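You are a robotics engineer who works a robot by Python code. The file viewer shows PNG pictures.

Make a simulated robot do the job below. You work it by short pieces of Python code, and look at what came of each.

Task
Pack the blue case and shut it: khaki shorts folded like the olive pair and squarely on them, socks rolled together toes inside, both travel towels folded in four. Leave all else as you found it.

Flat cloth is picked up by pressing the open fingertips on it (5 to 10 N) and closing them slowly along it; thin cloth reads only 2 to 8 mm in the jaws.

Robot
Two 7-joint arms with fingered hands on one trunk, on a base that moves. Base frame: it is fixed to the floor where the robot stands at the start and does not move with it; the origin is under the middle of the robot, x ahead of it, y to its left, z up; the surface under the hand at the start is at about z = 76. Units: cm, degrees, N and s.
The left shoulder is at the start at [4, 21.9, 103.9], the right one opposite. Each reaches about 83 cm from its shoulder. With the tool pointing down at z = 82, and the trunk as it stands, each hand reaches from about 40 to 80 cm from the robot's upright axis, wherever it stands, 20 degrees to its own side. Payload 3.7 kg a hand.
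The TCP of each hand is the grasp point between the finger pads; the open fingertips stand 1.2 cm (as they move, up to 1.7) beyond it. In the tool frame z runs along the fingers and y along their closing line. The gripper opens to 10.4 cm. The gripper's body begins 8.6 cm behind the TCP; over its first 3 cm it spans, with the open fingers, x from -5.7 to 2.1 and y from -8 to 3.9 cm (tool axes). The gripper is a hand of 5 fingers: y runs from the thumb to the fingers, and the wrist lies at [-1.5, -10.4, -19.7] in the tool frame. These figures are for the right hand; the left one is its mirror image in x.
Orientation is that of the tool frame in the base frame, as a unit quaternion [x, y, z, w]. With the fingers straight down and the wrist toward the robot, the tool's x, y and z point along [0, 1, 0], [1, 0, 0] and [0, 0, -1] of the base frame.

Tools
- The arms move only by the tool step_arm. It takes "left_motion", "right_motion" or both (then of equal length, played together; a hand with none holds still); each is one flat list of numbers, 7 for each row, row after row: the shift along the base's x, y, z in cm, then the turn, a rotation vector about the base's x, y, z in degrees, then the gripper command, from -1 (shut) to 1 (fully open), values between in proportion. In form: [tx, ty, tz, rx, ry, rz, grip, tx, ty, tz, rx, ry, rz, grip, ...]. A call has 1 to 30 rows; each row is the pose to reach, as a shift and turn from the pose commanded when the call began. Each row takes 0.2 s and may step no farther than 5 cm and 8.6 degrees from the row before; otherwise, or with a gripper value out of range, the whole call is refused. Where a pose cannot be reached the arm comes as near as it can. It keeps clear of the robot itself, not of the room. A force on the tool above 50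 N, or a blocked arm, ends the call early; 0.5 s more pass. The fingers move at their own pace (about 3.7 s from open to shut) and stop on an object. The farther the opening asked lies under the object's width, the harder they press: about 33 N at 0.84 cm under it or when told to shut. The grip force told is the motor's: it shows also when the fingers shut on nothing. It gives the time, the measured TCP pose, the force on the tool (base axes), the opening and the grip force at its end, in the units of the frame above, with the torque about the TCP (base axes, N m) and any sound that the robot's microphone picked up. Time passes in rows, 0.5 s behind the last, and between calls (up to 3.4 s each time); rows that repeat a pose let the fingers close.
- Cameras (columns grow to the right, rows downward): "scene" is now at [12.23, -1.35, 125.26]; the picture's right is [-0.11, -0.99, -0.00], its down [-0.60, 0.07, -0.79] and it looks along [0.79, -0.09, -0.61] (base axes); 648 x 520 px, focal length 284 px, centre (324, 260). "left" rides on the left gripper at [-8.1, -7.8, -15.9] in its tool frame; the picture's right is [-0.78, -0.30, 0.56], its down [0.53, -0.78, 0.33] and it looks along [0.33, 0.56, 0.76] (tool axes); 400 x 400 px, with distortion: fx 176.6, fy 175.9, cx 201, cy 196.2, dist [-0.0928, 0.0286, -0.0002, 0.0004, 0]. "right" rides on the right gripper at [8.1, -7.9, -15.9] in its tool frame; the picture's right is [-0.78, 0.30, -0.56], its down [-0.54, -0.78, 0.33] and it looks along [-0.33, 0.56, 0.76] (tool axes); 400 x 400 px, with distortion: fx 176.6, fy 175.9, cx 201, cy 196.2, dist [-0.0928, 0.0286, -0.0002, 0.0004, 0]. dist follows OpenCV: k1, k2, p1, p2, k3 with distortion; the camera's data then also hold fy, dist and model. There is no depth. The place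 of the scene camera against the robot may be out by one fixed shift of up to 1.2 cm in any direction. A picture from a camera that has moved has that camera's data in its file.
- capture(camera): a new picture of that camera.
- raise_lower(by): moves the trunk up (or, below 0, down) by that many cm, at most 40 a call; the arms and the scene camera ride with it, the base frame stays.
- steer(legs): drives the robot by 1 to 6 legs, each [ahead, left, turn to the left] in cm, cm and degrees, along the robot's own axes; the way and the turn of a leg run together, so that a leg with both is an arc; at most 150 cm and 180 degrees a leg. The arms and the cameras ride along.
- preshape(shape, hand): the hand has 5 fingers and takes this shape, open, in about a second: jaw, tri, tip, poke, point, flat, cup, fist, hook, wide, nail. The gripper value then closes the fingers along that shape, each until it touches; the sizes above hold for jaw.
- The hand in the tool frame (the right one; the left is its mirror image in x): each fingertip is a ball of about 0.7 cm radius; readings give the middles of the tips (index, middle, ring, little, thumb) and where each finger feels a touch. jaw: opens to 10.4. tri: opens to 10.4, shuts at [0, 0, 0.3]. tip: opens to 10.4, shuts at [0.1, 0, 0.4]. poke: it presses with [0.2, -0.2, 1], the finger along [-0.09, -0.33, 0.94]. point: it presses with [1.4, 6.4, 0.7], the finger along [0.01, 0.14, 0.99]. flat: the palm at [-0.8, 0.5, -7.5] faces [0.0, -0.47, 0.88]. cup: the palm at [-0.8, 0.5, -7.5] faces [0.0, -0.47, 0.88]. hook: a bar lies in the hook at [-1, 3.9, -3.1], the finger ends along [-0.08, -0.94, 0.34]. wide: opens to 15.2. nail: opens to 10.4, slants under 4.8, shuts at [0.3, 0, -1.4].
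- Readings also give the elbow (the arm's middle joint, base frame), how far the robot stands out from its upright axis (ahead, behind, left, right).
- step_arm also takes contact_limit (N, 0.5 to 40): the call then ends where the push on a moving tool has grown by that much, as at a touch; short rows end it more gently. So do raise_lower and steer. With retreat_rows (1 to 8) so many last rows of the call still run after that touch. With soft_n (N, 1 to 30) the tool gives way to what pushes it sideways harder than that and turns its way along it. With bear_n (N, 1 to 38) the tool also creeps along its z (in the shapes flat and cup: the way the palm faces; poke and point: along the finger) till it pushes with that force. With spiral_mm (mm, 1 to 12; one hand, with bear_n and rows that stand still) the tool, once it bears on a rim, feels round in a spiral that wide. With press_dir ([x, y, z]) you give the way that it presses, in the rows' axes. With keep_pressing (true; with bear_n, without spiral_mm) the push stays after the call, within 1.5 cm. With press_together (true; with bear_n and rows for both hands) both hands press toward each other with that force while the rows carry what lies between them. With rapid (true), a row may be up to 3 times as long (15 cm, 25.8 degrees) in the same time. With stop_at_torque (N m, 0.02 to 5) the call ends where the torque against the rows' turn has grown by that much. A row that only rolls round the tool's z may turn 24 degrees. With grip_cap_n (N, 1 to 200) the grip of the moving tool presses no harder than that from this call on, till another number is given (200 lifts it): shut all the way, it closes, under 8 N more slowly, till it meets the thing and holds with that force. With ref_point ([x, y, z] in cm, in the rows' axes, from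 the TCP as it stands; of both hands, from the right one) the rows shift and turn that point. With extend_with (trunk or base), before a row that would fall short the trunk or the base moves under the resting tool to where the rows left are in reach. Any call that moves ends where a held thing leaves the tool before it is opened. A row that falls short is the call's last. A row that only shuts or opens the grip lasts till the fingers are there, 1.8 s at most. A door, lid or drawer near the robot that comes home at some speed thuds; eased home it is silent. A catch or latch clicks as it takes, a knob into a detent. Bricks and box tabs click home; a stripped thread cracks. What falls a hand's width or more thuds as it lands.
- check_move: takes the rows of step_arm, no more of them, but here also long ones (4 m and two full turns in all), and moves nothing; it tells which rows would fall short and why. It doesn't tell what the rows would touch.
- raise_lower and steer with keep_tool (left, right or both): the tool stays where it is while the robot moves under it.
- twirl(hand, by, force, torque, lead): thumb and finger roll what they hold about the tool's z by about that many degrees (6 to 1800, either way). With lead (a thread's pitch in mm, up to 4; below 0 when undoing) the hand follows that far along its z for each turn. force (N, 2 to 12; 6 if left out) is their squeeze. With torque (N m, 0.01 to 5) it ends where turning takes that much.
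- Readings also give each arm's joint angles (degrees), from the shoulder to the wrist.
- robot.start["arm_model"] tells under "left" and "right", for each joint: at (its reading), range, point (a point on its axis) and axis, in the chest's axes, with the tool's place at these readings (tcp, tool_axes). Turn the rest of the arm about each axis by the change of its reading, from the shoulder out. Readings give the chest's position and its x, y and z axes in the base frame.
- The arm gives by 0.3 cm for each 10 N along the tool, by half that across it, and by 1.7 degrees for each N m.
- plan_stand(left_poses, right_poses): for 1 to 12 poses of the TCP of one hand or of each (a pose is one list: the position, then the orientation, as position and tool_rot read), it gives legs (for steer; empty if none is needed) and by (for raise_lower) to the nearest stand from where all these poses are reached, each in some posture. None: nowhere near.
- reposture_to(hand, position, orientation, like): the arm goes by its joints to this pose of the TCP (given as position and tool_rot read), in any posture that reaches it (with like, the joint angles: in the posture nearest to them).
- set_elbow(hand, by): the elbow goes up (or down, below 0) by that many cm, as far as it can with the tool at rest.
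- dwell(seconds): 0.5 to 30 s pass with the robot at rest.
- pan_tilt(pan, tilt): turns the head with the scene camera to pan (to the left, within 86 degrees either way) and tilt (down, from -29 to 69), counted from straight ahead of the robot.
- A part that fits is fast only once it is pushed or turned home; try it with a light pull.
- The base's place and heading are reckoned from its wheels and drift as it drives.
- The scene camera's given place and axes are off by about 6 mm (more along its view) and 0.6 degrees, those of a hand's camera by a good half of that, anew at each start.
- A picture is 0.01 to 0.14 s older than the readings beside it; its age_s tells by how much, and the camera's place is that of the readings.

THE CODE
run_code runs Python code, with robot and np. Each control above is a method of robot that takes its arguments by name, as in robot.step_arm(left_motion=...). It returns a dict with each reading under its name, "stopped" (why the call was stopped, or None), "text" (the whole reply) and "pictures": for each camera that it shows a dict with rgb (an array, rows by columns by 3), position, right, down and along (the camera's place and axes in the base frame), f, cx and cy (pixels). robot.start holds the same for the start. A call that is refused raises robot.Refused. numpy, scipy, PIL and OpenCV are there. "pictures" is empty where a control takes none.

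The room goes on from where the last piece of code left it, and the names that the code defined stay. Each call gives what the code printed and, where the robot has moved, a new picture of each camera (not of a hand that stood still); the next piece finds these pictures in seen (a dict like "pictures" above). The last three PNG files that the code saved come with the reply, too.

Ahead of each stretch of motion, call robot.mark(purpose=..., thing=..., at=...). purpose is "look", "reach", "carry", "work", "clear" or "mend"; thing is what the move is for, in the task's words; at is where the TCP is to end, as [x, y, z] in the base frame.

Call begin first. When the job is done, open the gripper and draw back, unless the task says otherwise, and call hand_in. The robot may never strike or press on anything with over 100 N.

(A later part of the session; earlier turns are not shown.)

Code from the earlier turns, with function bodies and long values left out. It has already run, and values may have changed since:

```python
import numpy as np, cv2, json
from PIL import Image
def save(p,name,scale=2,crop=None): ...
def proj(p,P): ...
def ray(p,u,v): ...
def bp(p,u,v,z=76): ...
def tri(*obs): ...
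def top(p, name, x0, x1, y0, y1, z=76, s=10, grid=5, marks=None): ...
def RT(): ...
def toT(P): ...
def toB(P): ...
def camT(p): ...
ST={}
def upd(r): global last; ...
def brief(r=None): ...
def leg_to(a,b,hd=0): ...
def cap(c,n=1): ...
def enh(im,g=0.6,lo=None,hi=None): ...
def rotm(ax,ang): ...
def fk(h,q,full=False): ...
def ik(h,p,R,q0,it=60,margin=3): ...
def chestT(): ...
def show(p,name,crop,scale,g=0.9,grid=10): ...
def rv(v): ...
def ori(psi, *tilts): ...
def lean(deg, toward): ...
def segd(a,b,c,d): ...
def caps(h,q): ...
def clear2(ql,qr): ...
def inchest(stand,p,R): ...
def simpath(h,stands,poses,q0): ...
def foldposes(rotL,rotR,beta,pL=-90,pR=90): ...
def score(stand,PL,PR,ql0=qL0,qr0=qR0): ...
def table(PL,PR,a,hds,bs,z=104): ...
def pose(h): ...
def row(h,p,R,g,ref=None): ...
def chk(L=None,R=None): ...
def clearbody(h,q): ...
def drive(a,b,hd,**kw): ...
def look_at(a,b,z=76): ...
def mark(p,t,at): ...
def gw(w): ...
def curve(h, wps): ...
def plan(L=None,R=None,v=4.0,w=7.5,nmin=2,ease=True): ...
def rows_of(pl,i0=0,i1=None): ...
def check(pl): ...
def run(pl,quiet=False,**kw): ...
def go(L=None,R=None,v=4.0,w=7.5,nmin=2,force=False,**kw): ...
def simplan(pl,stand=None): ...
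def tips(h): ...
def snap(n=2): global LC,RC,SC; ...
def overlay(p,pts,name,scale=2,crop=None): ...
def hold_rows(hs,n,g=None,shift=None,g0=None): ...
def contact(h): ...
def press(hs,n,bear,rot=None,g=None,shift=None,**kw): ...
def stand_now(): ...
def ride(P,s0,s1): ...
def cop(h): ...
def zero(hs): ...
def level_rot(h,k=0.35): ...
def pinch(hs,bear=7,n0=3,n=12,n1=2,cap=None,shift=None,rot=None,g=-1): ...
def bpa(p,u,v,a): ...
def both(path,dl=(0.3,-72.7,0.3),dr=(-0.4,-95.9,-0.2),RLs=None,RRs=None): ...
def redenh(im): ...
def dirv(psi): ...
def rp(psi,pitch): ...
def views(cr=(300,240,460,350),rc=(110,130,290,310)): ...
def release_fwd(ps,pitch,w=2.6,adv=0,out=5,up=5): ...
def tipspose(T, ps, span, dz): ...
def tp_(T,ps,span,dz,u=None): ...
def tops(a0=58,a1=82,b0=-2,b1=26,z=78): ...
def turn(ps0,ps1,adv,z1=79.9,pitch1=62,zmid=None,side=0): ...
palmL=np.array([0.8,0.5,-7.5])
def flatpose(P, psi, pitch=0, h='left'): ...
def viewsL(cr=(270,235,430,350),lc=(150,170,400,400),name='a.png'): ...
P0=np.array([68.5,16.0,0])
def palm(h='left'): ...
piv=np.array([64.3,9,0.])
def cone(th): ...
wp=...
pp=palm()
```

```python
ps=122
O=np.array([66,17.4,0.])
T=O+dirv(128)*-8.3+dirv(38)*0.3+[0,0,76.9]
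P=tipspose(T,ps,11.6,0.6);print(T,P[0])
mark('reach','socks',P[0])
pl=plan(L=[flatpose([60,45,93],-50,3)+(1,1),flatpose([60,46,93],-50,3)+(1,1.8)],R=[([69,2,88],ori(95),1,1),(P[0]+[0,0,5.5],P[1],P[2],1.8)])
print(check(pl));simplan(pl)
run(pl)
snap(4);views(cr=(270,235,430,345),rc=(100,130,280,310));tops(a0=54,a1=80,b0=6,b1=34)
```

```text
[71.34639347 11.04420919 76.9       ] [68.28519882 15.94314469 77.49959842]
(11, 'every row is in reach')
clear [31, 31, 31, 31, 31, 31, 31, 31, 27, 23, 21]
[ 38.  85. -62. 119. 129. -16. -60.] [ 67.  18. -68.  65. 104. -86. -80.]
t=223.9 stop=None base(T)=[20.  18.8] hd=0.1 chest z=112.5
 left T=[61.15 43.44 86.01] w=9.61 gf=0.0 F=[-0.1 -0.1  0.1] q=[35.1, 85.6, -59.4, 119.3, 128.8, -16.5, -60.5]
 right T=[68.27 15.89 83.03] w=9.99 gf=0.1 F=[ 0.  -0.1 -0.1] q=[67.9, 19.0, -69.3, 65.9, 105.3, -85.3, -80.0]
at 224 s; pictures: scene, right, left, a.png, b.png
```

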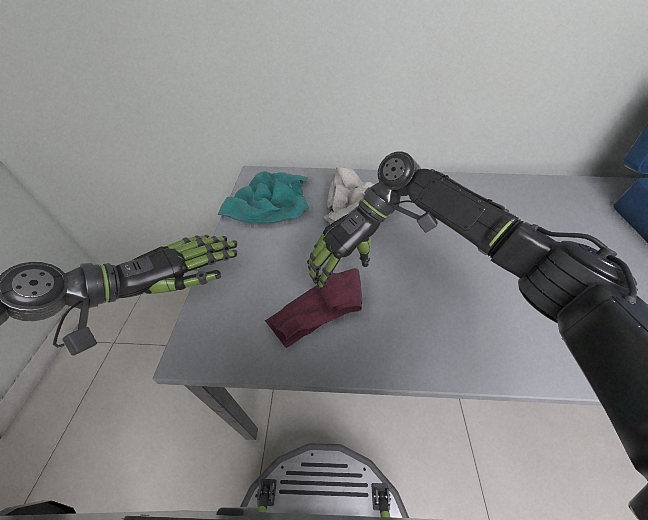

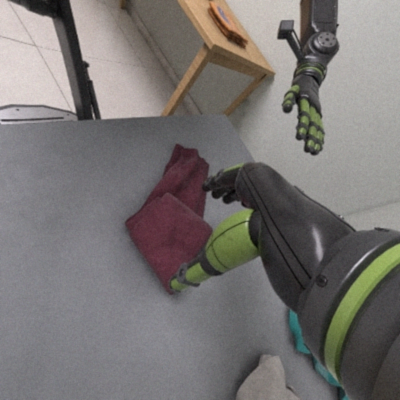

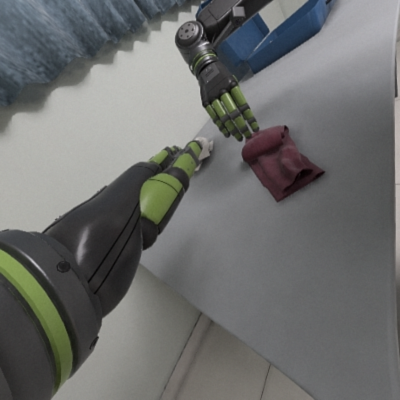

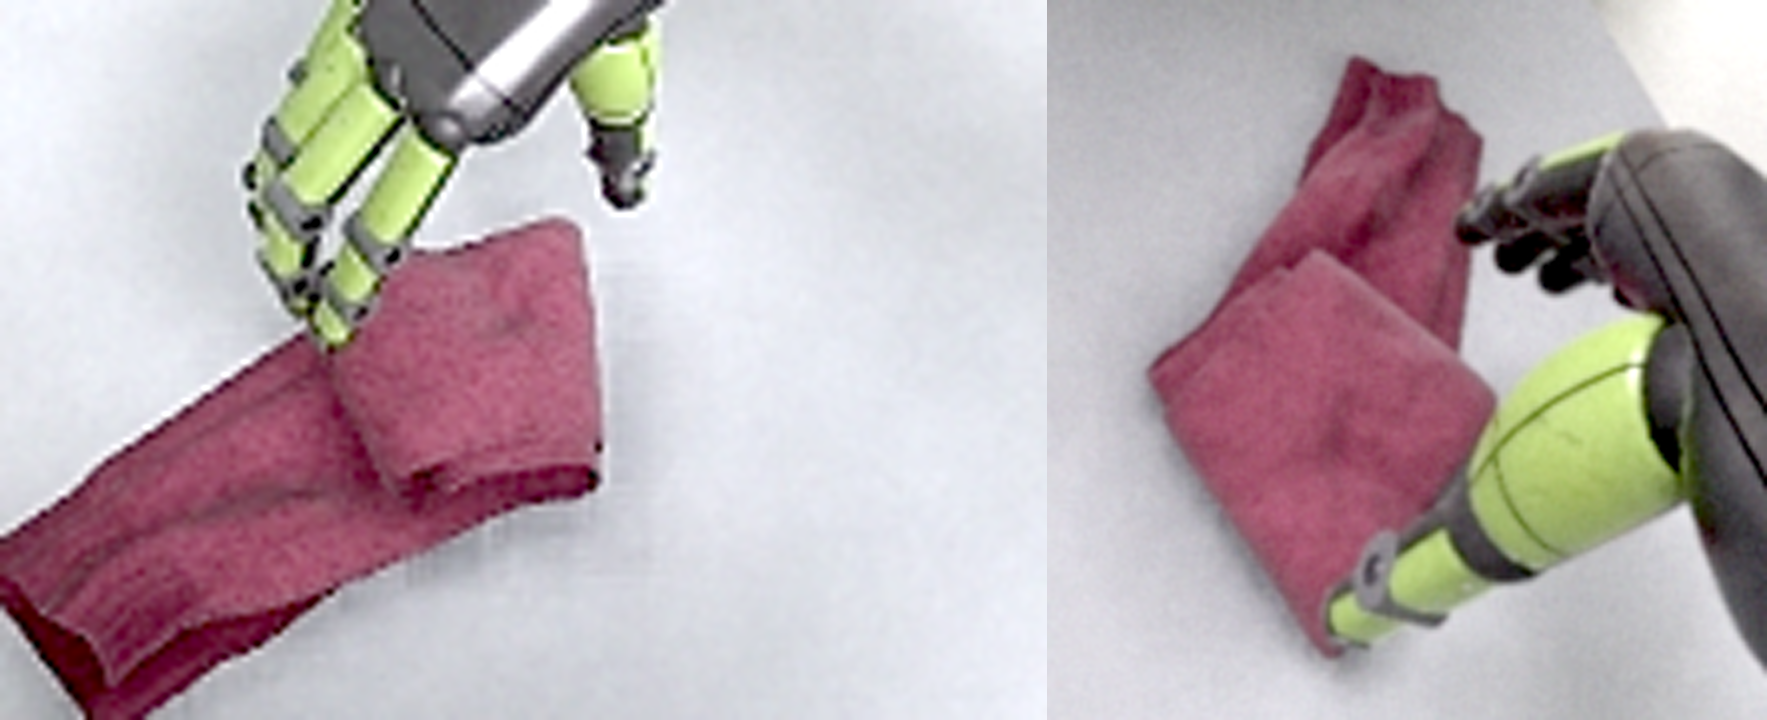

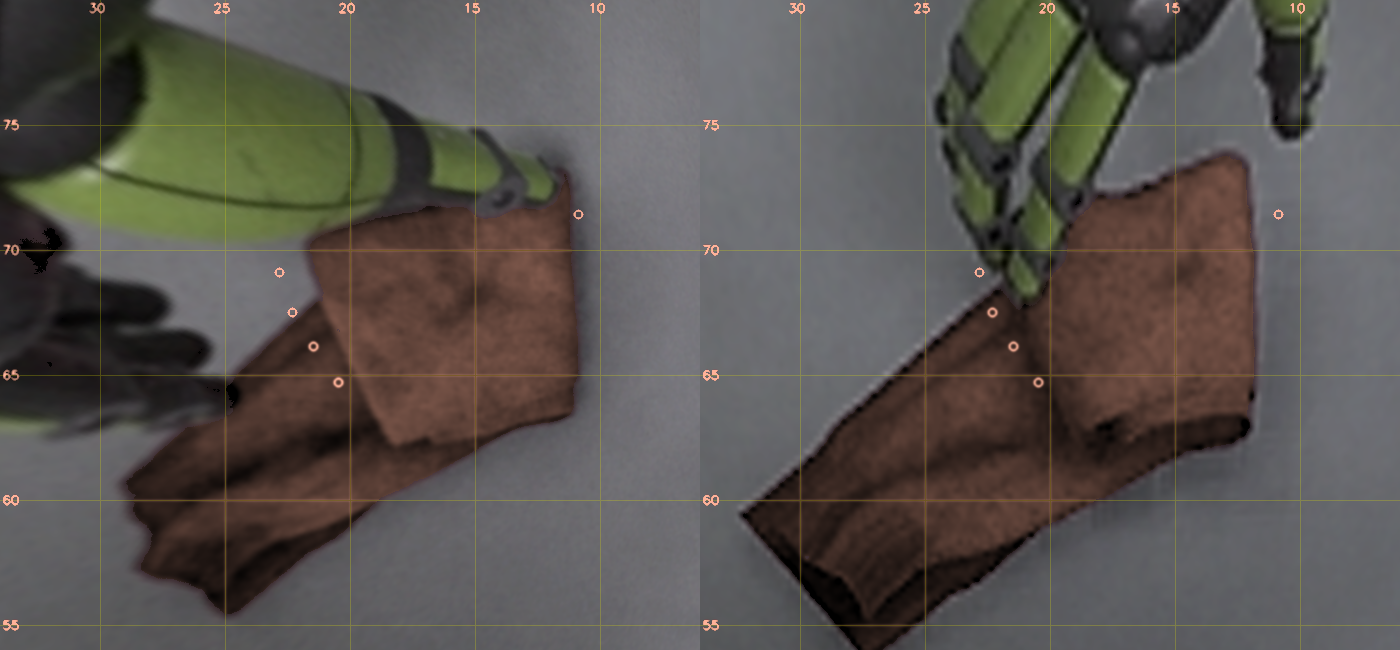

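```python
T=np.array([70.4,10.2,76.6])
def omega(T,ps,s0,s1,back=1.0,dz0=.6,dz1=.8,n=18):
    wp=[]
    for i,f in enumerate((.25,.5,.75,1)):
        s=s0+(s1-s0)*f
        wp.append(tp_(T+dirv(ps)*((s0-s)-back*f)+[0,0,.25*f],ps,s,dz0+(dz1-dz0)*f,i+1))
    return wp
P=tipspose(T,ps,11.7,0.7)
mark('reach','socks',P[0]);zero(['right'])
go(R=[(P[0]+[0,0,1.2],P[1],P[2])],v=1.8,quiet=True)
go(R=[P],v=.6,contact_limit=2)
print(tips('right').round(1))
wp=omega(T,ps,11.7,3.6,back=1.0,dz0=.7,dz1=.6)
mark('work','socks',wp[-1][0])
go(R=wp,nmin=19)
print(tips('right').round(1))
snap(4);views(cr=(270,235,430,345),rc=(100,130,280,310));show(LC,'b.png',(220,90,340,210),6,g=.6,grid=0)
```

```text
t=225.9 stop=None base(T)=[20.  18.8] hd=0.1 chest z=112.5
 left T=[61.15 43.44 86.01] w=9.61 gf=0.1 F=[0. 0. 0.] q=[35.1, 85.6, -59.4, 119.3, 128.9, -16.6, -60.6]
 right T=[67.3  15.15 77.23] w=10.26 gf=0.0 F=[0.2 0.2 0. ] q=[62.1, 19.5, -70.0, 64.5, 102.4, -81.8, -85.5]
[[63.7 19.7 77.2]
 [65.1 20.7 77.2]
 [66.5 21.5 77.6]
 [68.1 22.  79.4]
 [70.5 10.2 76.7]]
t=231.2 stop=None base(T)=[20.  18.8] hd=0.1 chest z=112.5
 left T=[61.15 43.44 86.  ] w=9.61 gf=0.1 F=[-0.1 -0.1  0.1] q=[35.0, 85.5, -59.4, 119.2, 128.9, -16.5, -60.7]
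 right T=[65.72 17.65 77.46] w=2.09 gf=5.9 F=[ 0.1  0.  -0.2] q=[60.2, 18.2, -68.9, 64.2, 106.5, -80.9, -85.6]
[[64.4 18.7 77.4]
 [65.8 19.6 77.5]
 [67.3 20.3 77.7]
 [68.7 21.1 78.9]
 [66.3 16.7 77.1]]
at 232 s; pictures: scene, right, a.png, b.png
```

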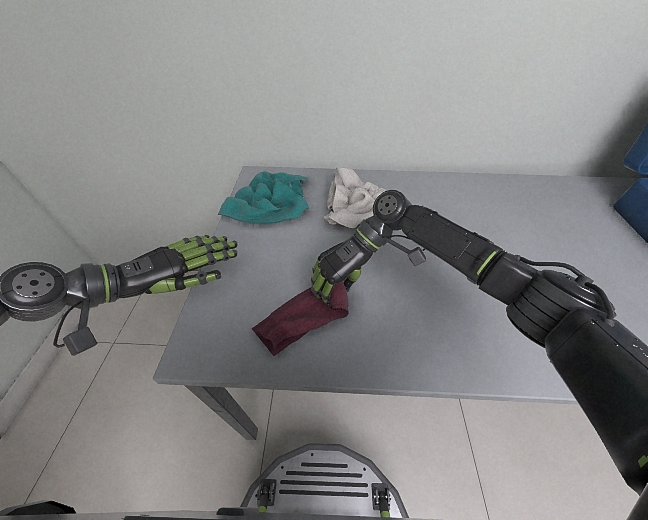

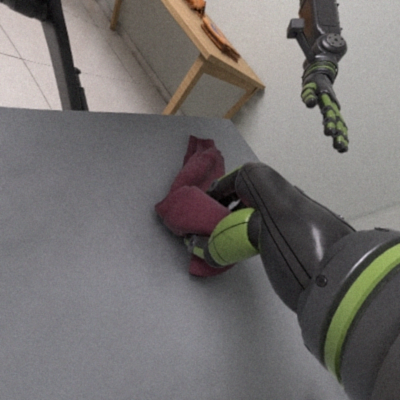

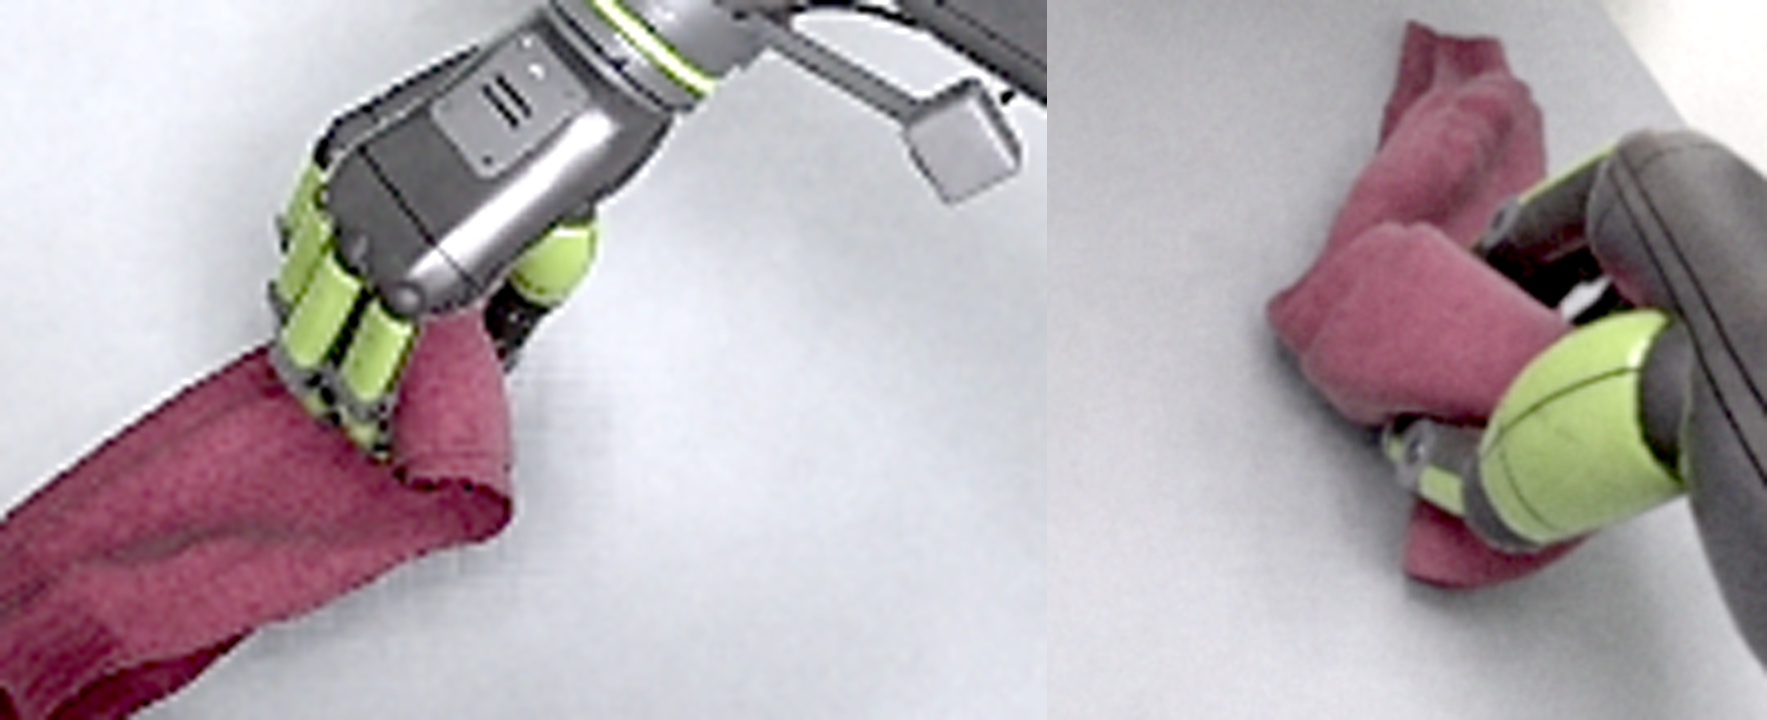

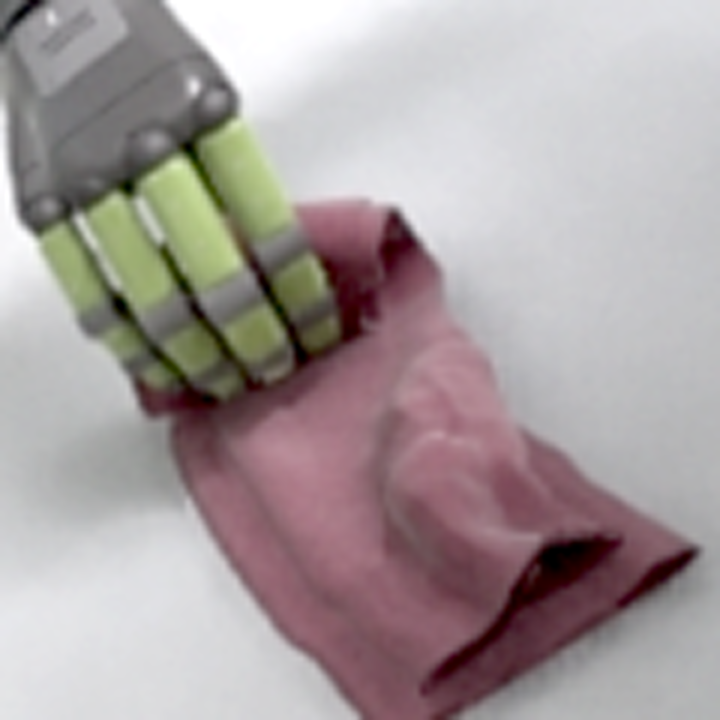

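```python
mark('work','socks',[67.5,8,78.3])
go(R=[(None,None,gw(.3),.5),([65.9,17,78.1],None,-1,1),([67.8,7,78.1],rp(113,-8),-1,4)],v=1.3,nmin=10)
snap(2);Image.fromarray(redenh(top(SC,None,48,80,0,36,z=77,s=22))).save('b.png')
ps=114
```

```text
t=234.8 stop=None base(T)=[20.  18.8] hd=0.1 chest z=112.4
 left T=[61.16 43.43 86.02] w=9.61 gf=0.1 F=[ 0.1 -0.1  0. ] q=[35.1, 85.6, -59.3, 119.2, 129.0, -16.6, -60.6]
 right T=[67.81  6.97 78.12] w=1.44 gf=8.5 F=[ 0.1  0.3 -0.4] q=[59.2, 32.0, -65.5, 68.3, 108.8, -81.6, -86.4]
at 239 s; pictures: scene, right, b.png
```

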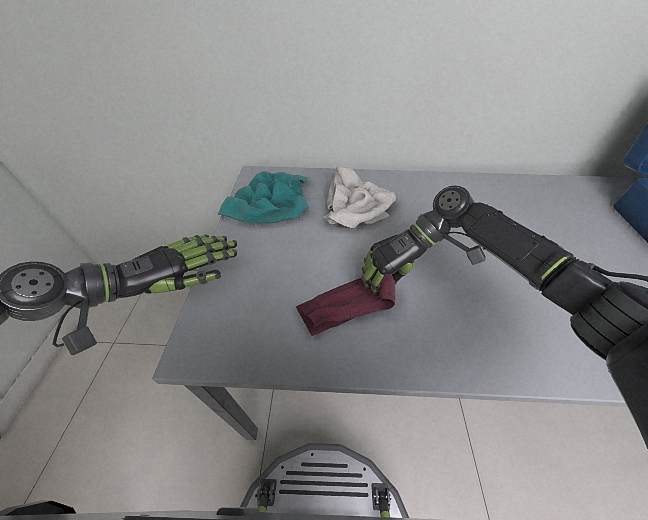

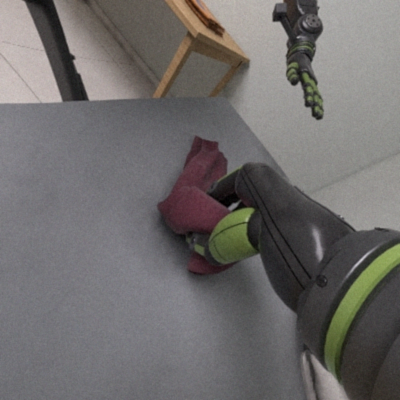

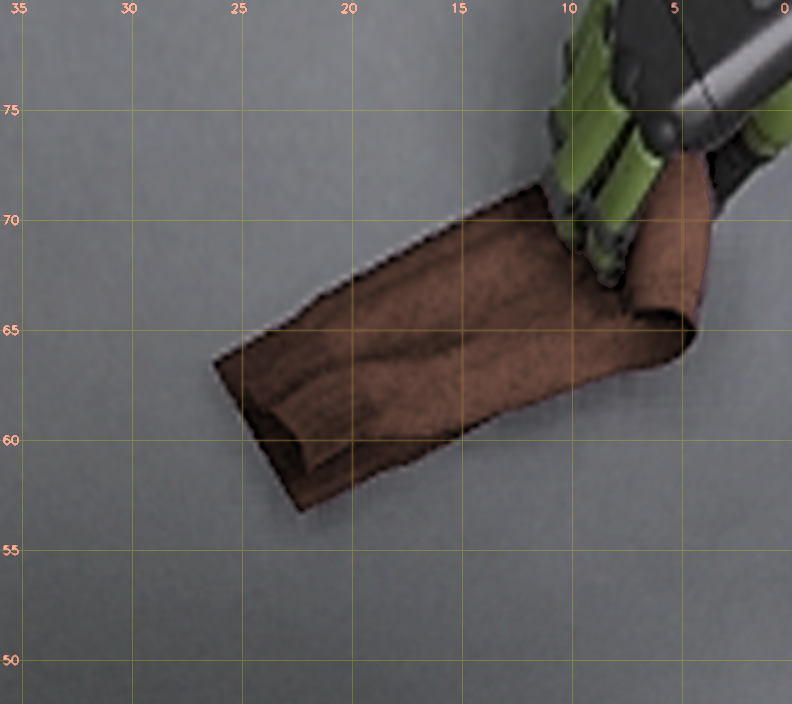

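```python
def tip_release(ps0,ps1,adv=2.2,side=0,pitch=34,z=78.5,span=8.5,push=1.2):
    p,Rm=pose('right');p0=p*[1,1,0];w0=max(ST['right_width'],.5)
    p1=p0+dirv(ps1)*adv+dirv(ps1+90)*side+[0,0,z];R1=rp(ps1,pitch)
    s0=w0+1.3;T=p1-R1[:,1]*s0/2+R1[:,2]*.3;zf=(p1+R1[:,1]*s0/2+R1[:,2]*.3)[2]
    wp=[(p0+dirv(ps1)*adv*.35+dirv(ps1+90)*side*.5+[0,0,z+.3],rp((ps0+ps1)/2,pitch*.4),-1,1),(p1,R1,-1,2)]
    for u,s,f,dzT in ((2.8,s0+1.3,.3,.1),(3.8,(s0+span)/2+.6,.7,.3),(4.8,span,1,.6)):
        Tt=T+dirv(ps1)*push*f+[0,0,dzT];wp.append(tp_(Tt,ps1,s,zf+.3*f-Tt[2],u))
    wp+= [tp_(T+dirv(ps1)*push+[0,0,3],ps1,span+.6,-.8,5.5),tp_(T-dirv(ps1)*1+[0,0,5.5],ps1,span+1.3,0,6.2)]
    return wp
wp=tip_release(113,121,side=.6)
mark('work','socks',wp[1][0])
go(R=wp,v=1.5,w=6,nmin=24)
snap(4);views(cr=(280,235,440,345),rc=(100,130,280,310));tops(a0=54,a1=80,b0=0,b1=28)
show(LC,'c.png',(220,80,340,200),6,g=.6,grid=0)
```

```text
t=246.1 stop=None base(T)=[20.  18.8] hd=0.1 chest z=112.4
 left T=[61.15 43.43 86.01] w=9.61 gf=0.0 F=[ 0.1 -0.1 -0.1] q=[35.1, 85.6, -59.3, 119.2, 129.0, -16.6, -60.7]
 right T=[64.8  10.79 84.84] w=8.44 gf=0.0 F=[-0.2  0.2 -0.3] q=[66.2, 30.7, -67.3, 83.6, 103.7, -85.9, -72.8]
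at 246 s; pictures: scene, right, a.png, b.png, c.png
```

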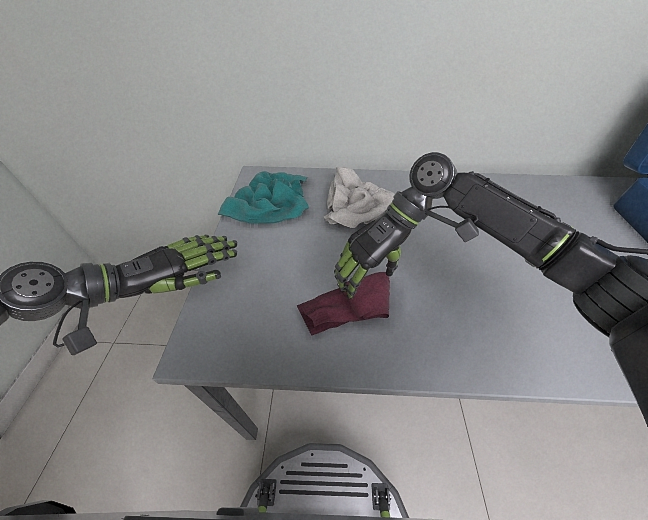

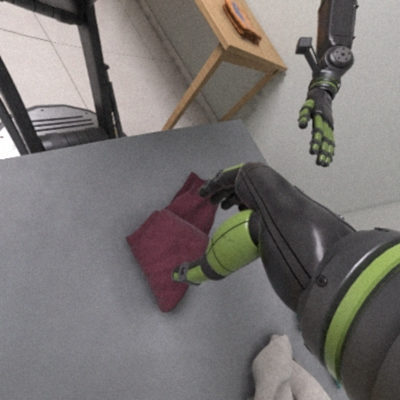

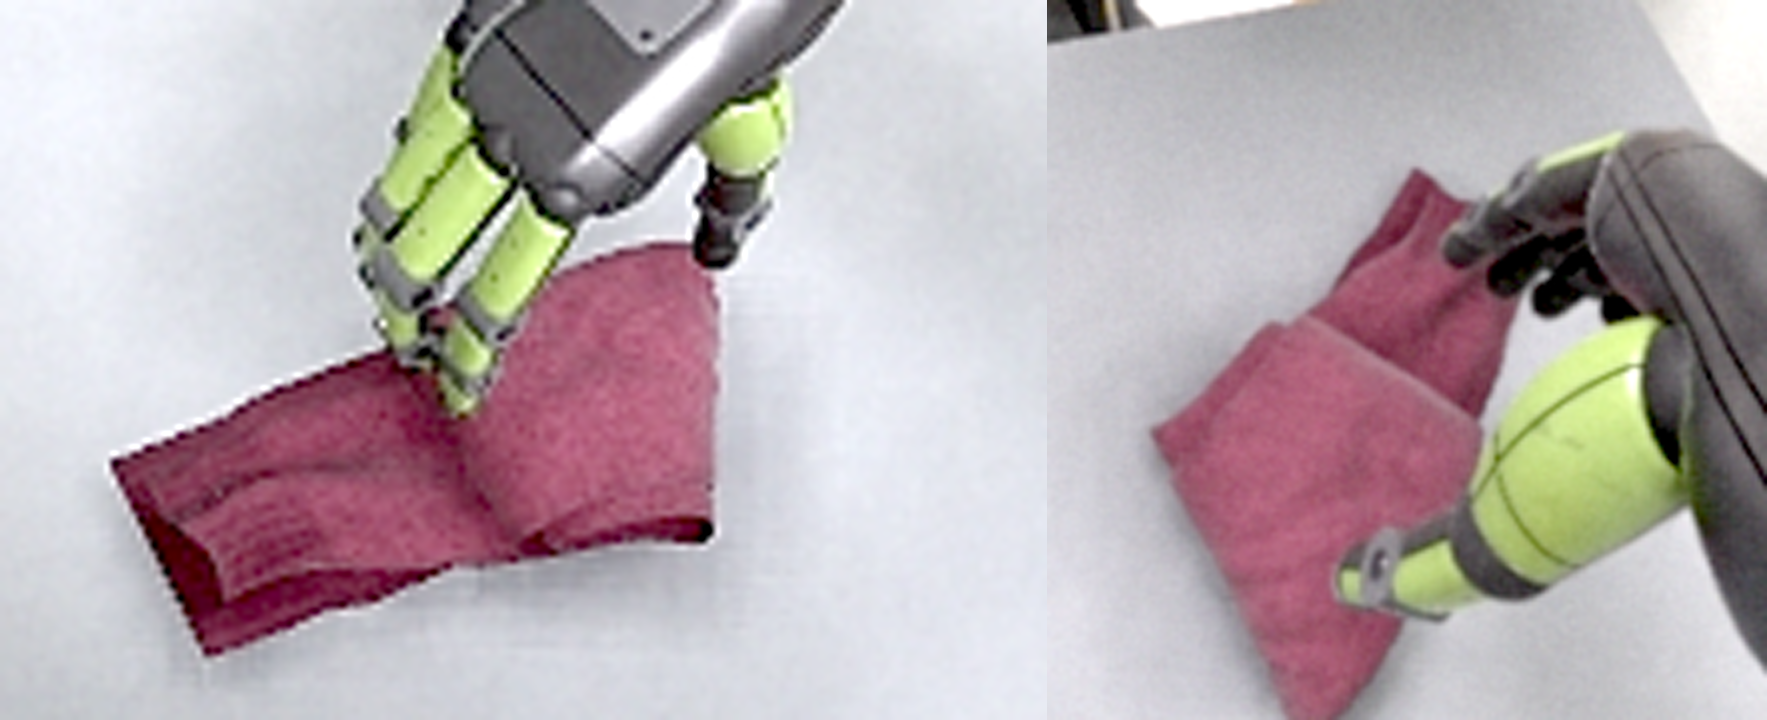

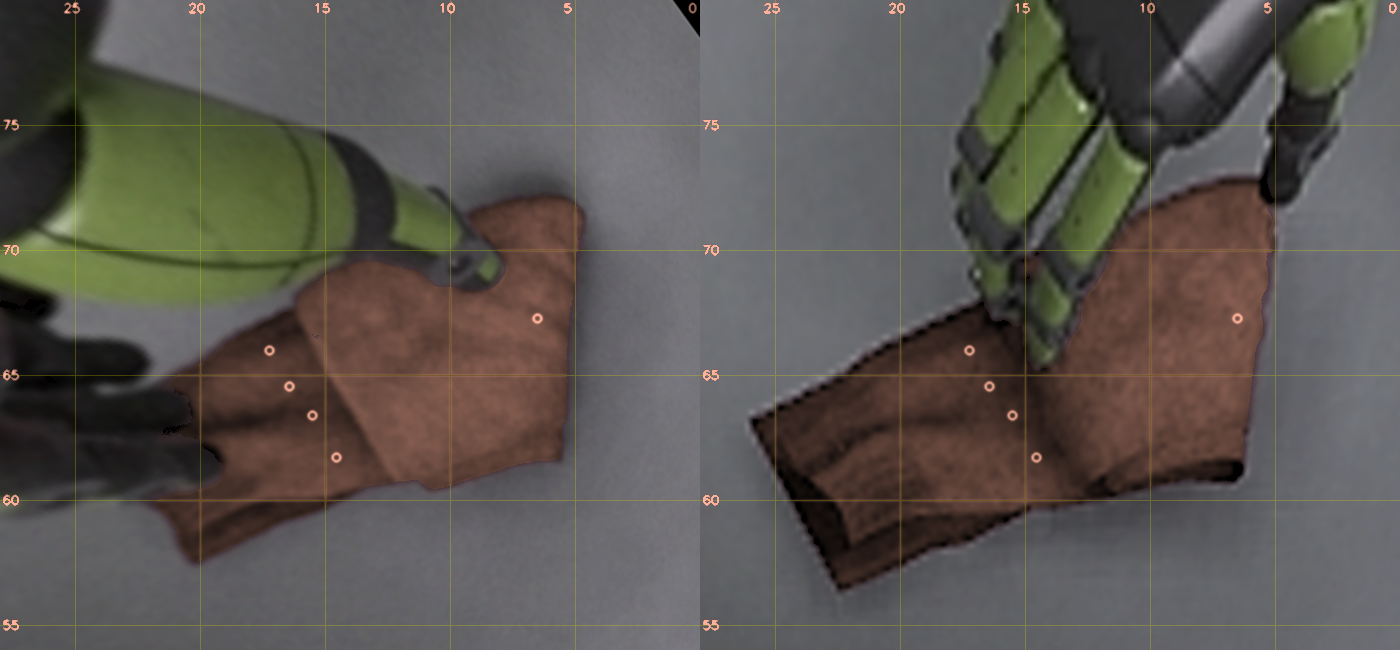

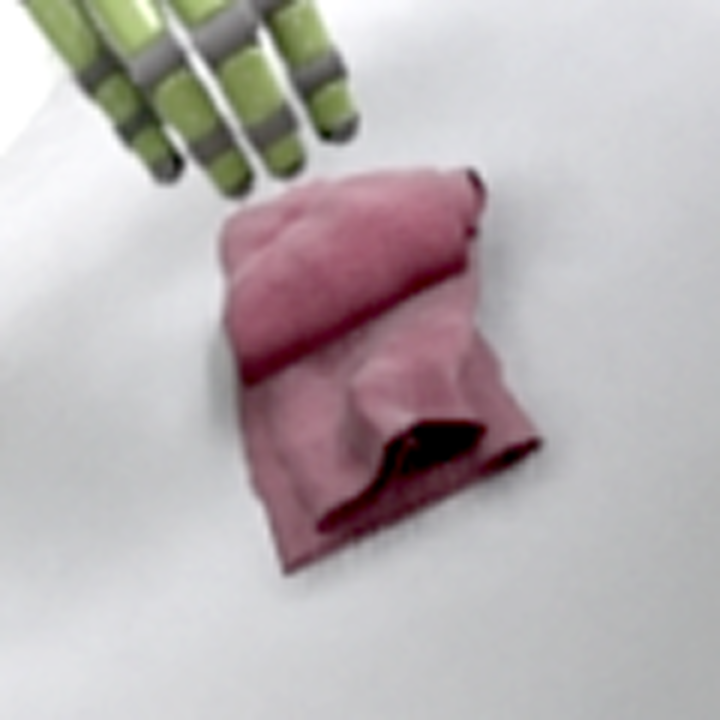

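```python
ps=116
T=np.array([67.7,8.5,77.45])
P=tipspose(T,ps,7.8,-0.2)
mark('mend','socks',P[0]);zero(['right'])
go(R=[(P[0]+[0,0,3.5],P[1],P[2]),(P[0]+[0,0,1.2],P[1],P[2])],v=1.5,quiet=True)
go(R=[P],v=.5,contact_limit=2.5)
T=tips('right')[4];print(tips('right').round(1))
wp=[tp_(T,ps,s,dz,i+1) for i,(s,dz) in enumerate([(6.3,-.2),(4.8,-.1),(3.3,0)])]
go(R=wp,nmin=13)
snap(3);views(cr=(280,235,440,345),rc=(100,130,280,310))
```

```text
t=248.9 stop=None base(T)=[20.  18.8] hd=0.1 chest z=112.4
 left T=[61.15 43.44 86.01] w=9.61 gf=0.2 F=[ 0.2 -0.3 -0.1] q=[35.1, 85.6, -59.4, 119.2, 128.9, -16.6, -60.6]
 right T=[66.03 12.08 77.68] w=6.27 gf=0.0 F=[-0.1 -0.3  0.6] q=[61.4, 27.4, -70.9, 76.9, 98.7, -77.9, -74.7]
[[63.8 15.2 77.2]
 [65.3 16.  77.1]
 [66.8 16.7 77.5]
 [68.1 17.7 78.8]
 [67.8  8.5 77.5]]
t=252.3 stop=None base(T)=[20.  18.8] hd=0.1 chest z=112.4
 left T=[61.15 43.44 86.01] w=9.61 gf=0.1 F=[ 0.  -0.1  0. ] q=[35.1, 85.6, -59.3, 119.2, 128.9, -16.6, -60.6]
 right T=[67.09  9.95 77.81] w=1.82 gf=6.0 F=[-0.3  0.5  0.3] q=[61.4, 28.7, -69.5, 74.0, 100.3, -79.7, -78.3]
at 253 s; pictures: scene, right, a.png
```

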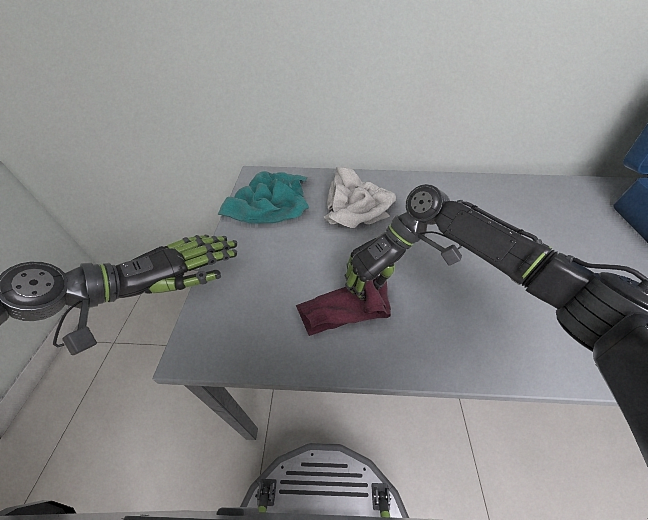

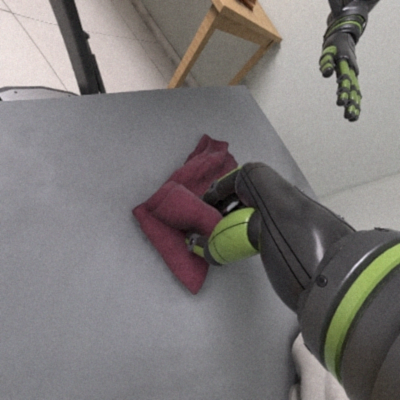

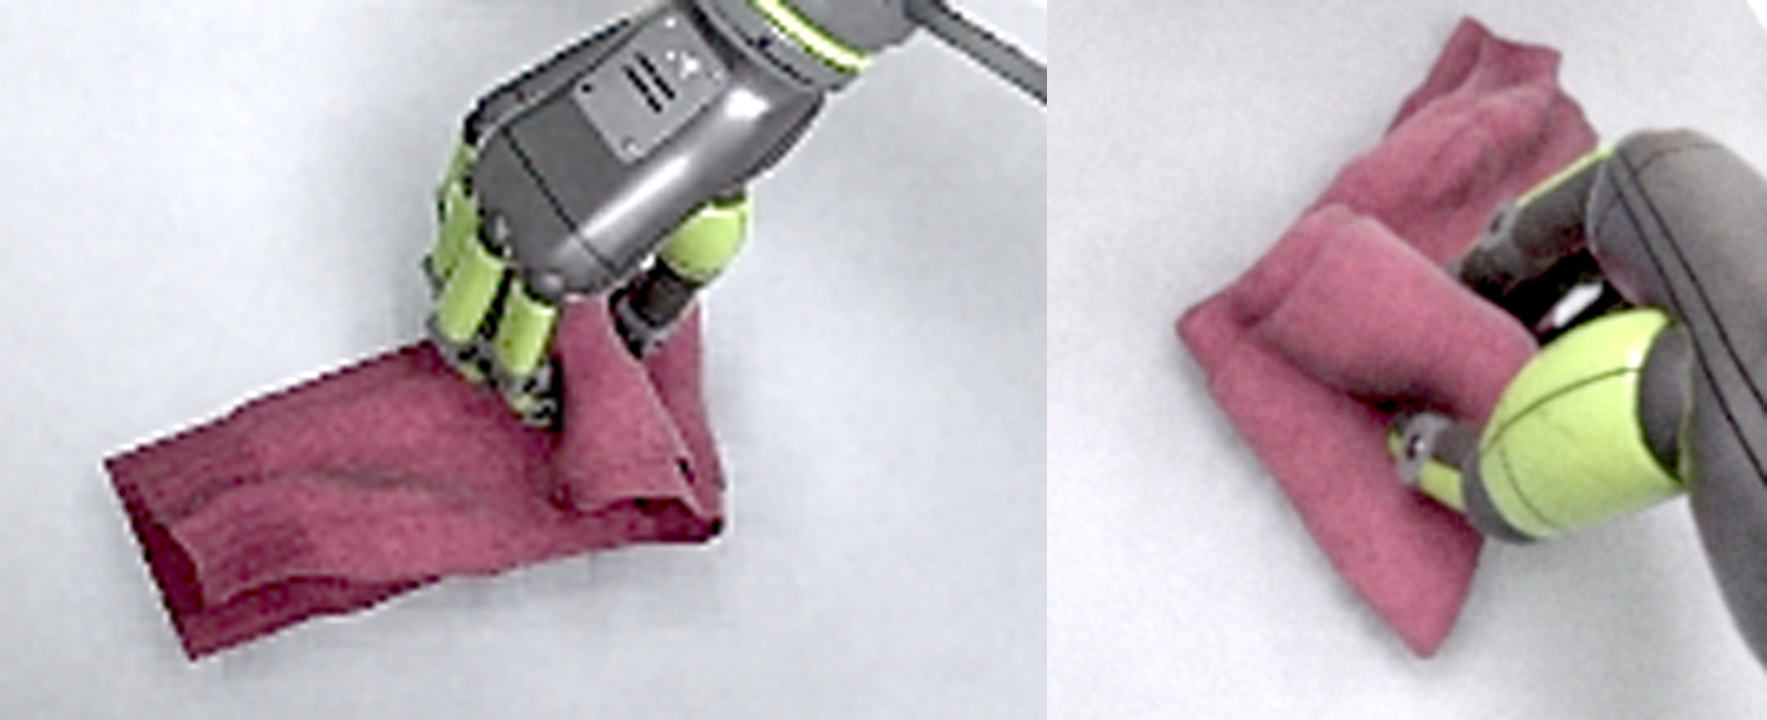

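```python
snap(3);brief()
views();viewsL(name='c.png');tops(54,82,-2,32)
```

```text
t=252.3 stop=None base(T)=[20.  18.8] hd=0.1 chest z=112.4
 left T=[61.15 43.44 86.01] w=9.61 gf=0.1 F=[ 0.  -0.1  0. ] q=[35.1, 85.6, -59.3, 119.2, 128.9, -16.6, -60.6]
 right T=[67.09  9.95 77.81] w=1.82 gf=6.0 F=[-0.3  0.5  0.3] q=[61.4, 28.7, -69.5, 74.0, 100.3, -79.7, -78.3]
at 253 s; pictures: a.png, c.png, b.png
```

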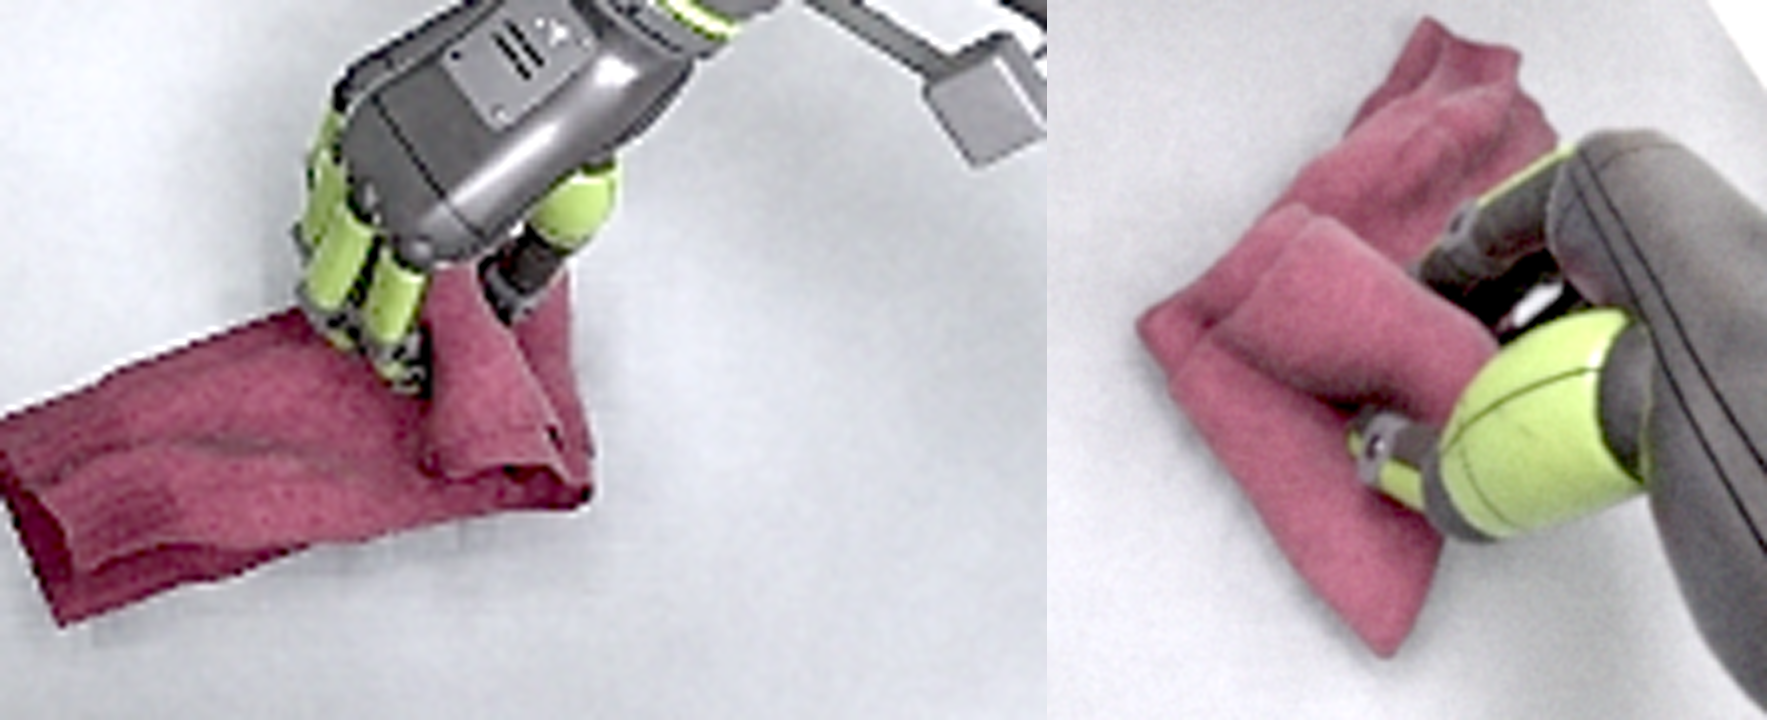

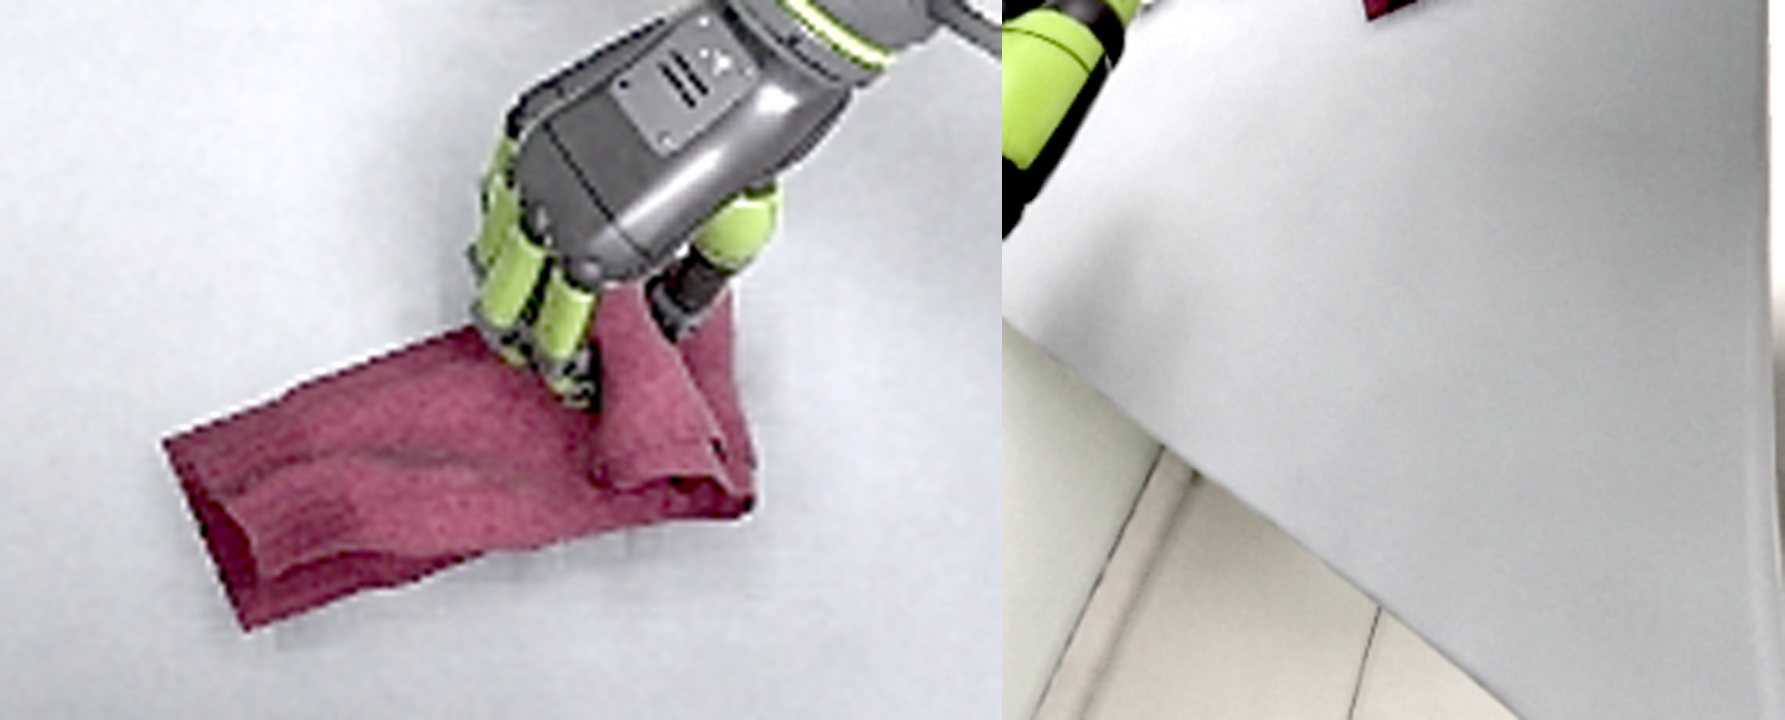

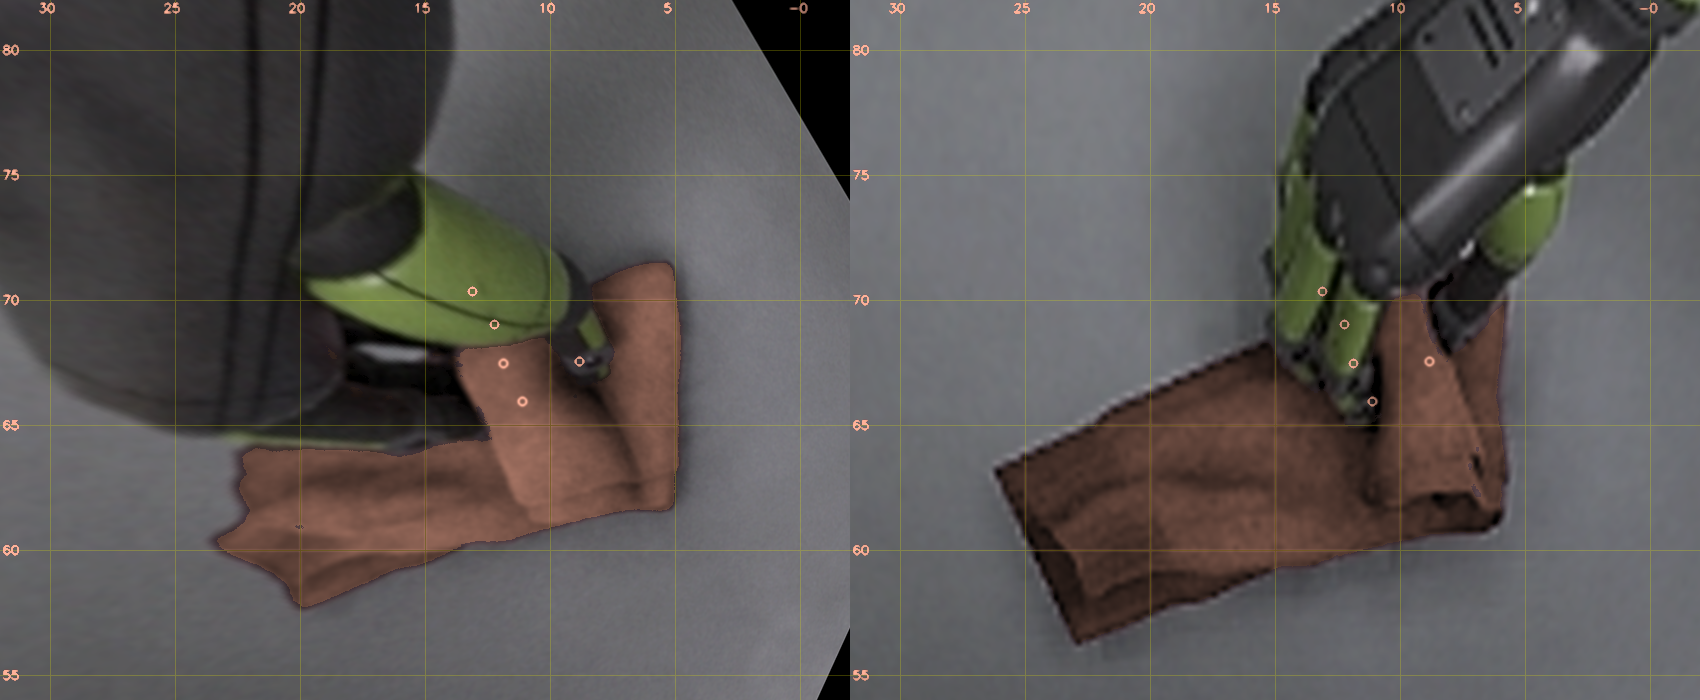

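```python
p,Rm=pose('left');print(np.round(Rm,2));f=Rm@np.array([0,.88,.47]);print('fingers dir',np.round(f,2),np.degrees(np.arctan2(f[1],f[0])));print(np.round(tips('left'),1),palm('left'))
print(np.round(tips('right'),1))
Image.fromarray(np.hstack([cv2.resize(enh(LC['rgb'],.8),None,fx=2,fy=2),cv2.resize(enh(SC['rgb'],.8),(997,800))])).save('a.png')
show(LC,'b.png',(200,100,360,200),10,g=.6)
```

```text
[[ 0.77  0.58  0.27]
 [ 0.64 -0.7  -0.33]
 [-0.    0.42 -0.91]]
fingers dir [ 0.63 -0.77 -0.05] -50.432106417059224
[[65.1 36.8 92.3]
 [67.6 37.4 92.3]
 [68.7 39.5 92.3]
 [68.7 42.9 92.4]
 [60.1 38.5 92.7]] [60.05784284 46.05982732 93.01409209]
[[65.9 11.1 77.5]
 [67.5 11.9 77.5]
 [69.  12.2 77.8]
 [70.4 13.1 79. ]
 [67.5  8.8 77.6]]
at 253 s; pictures: a.png, b.png
```

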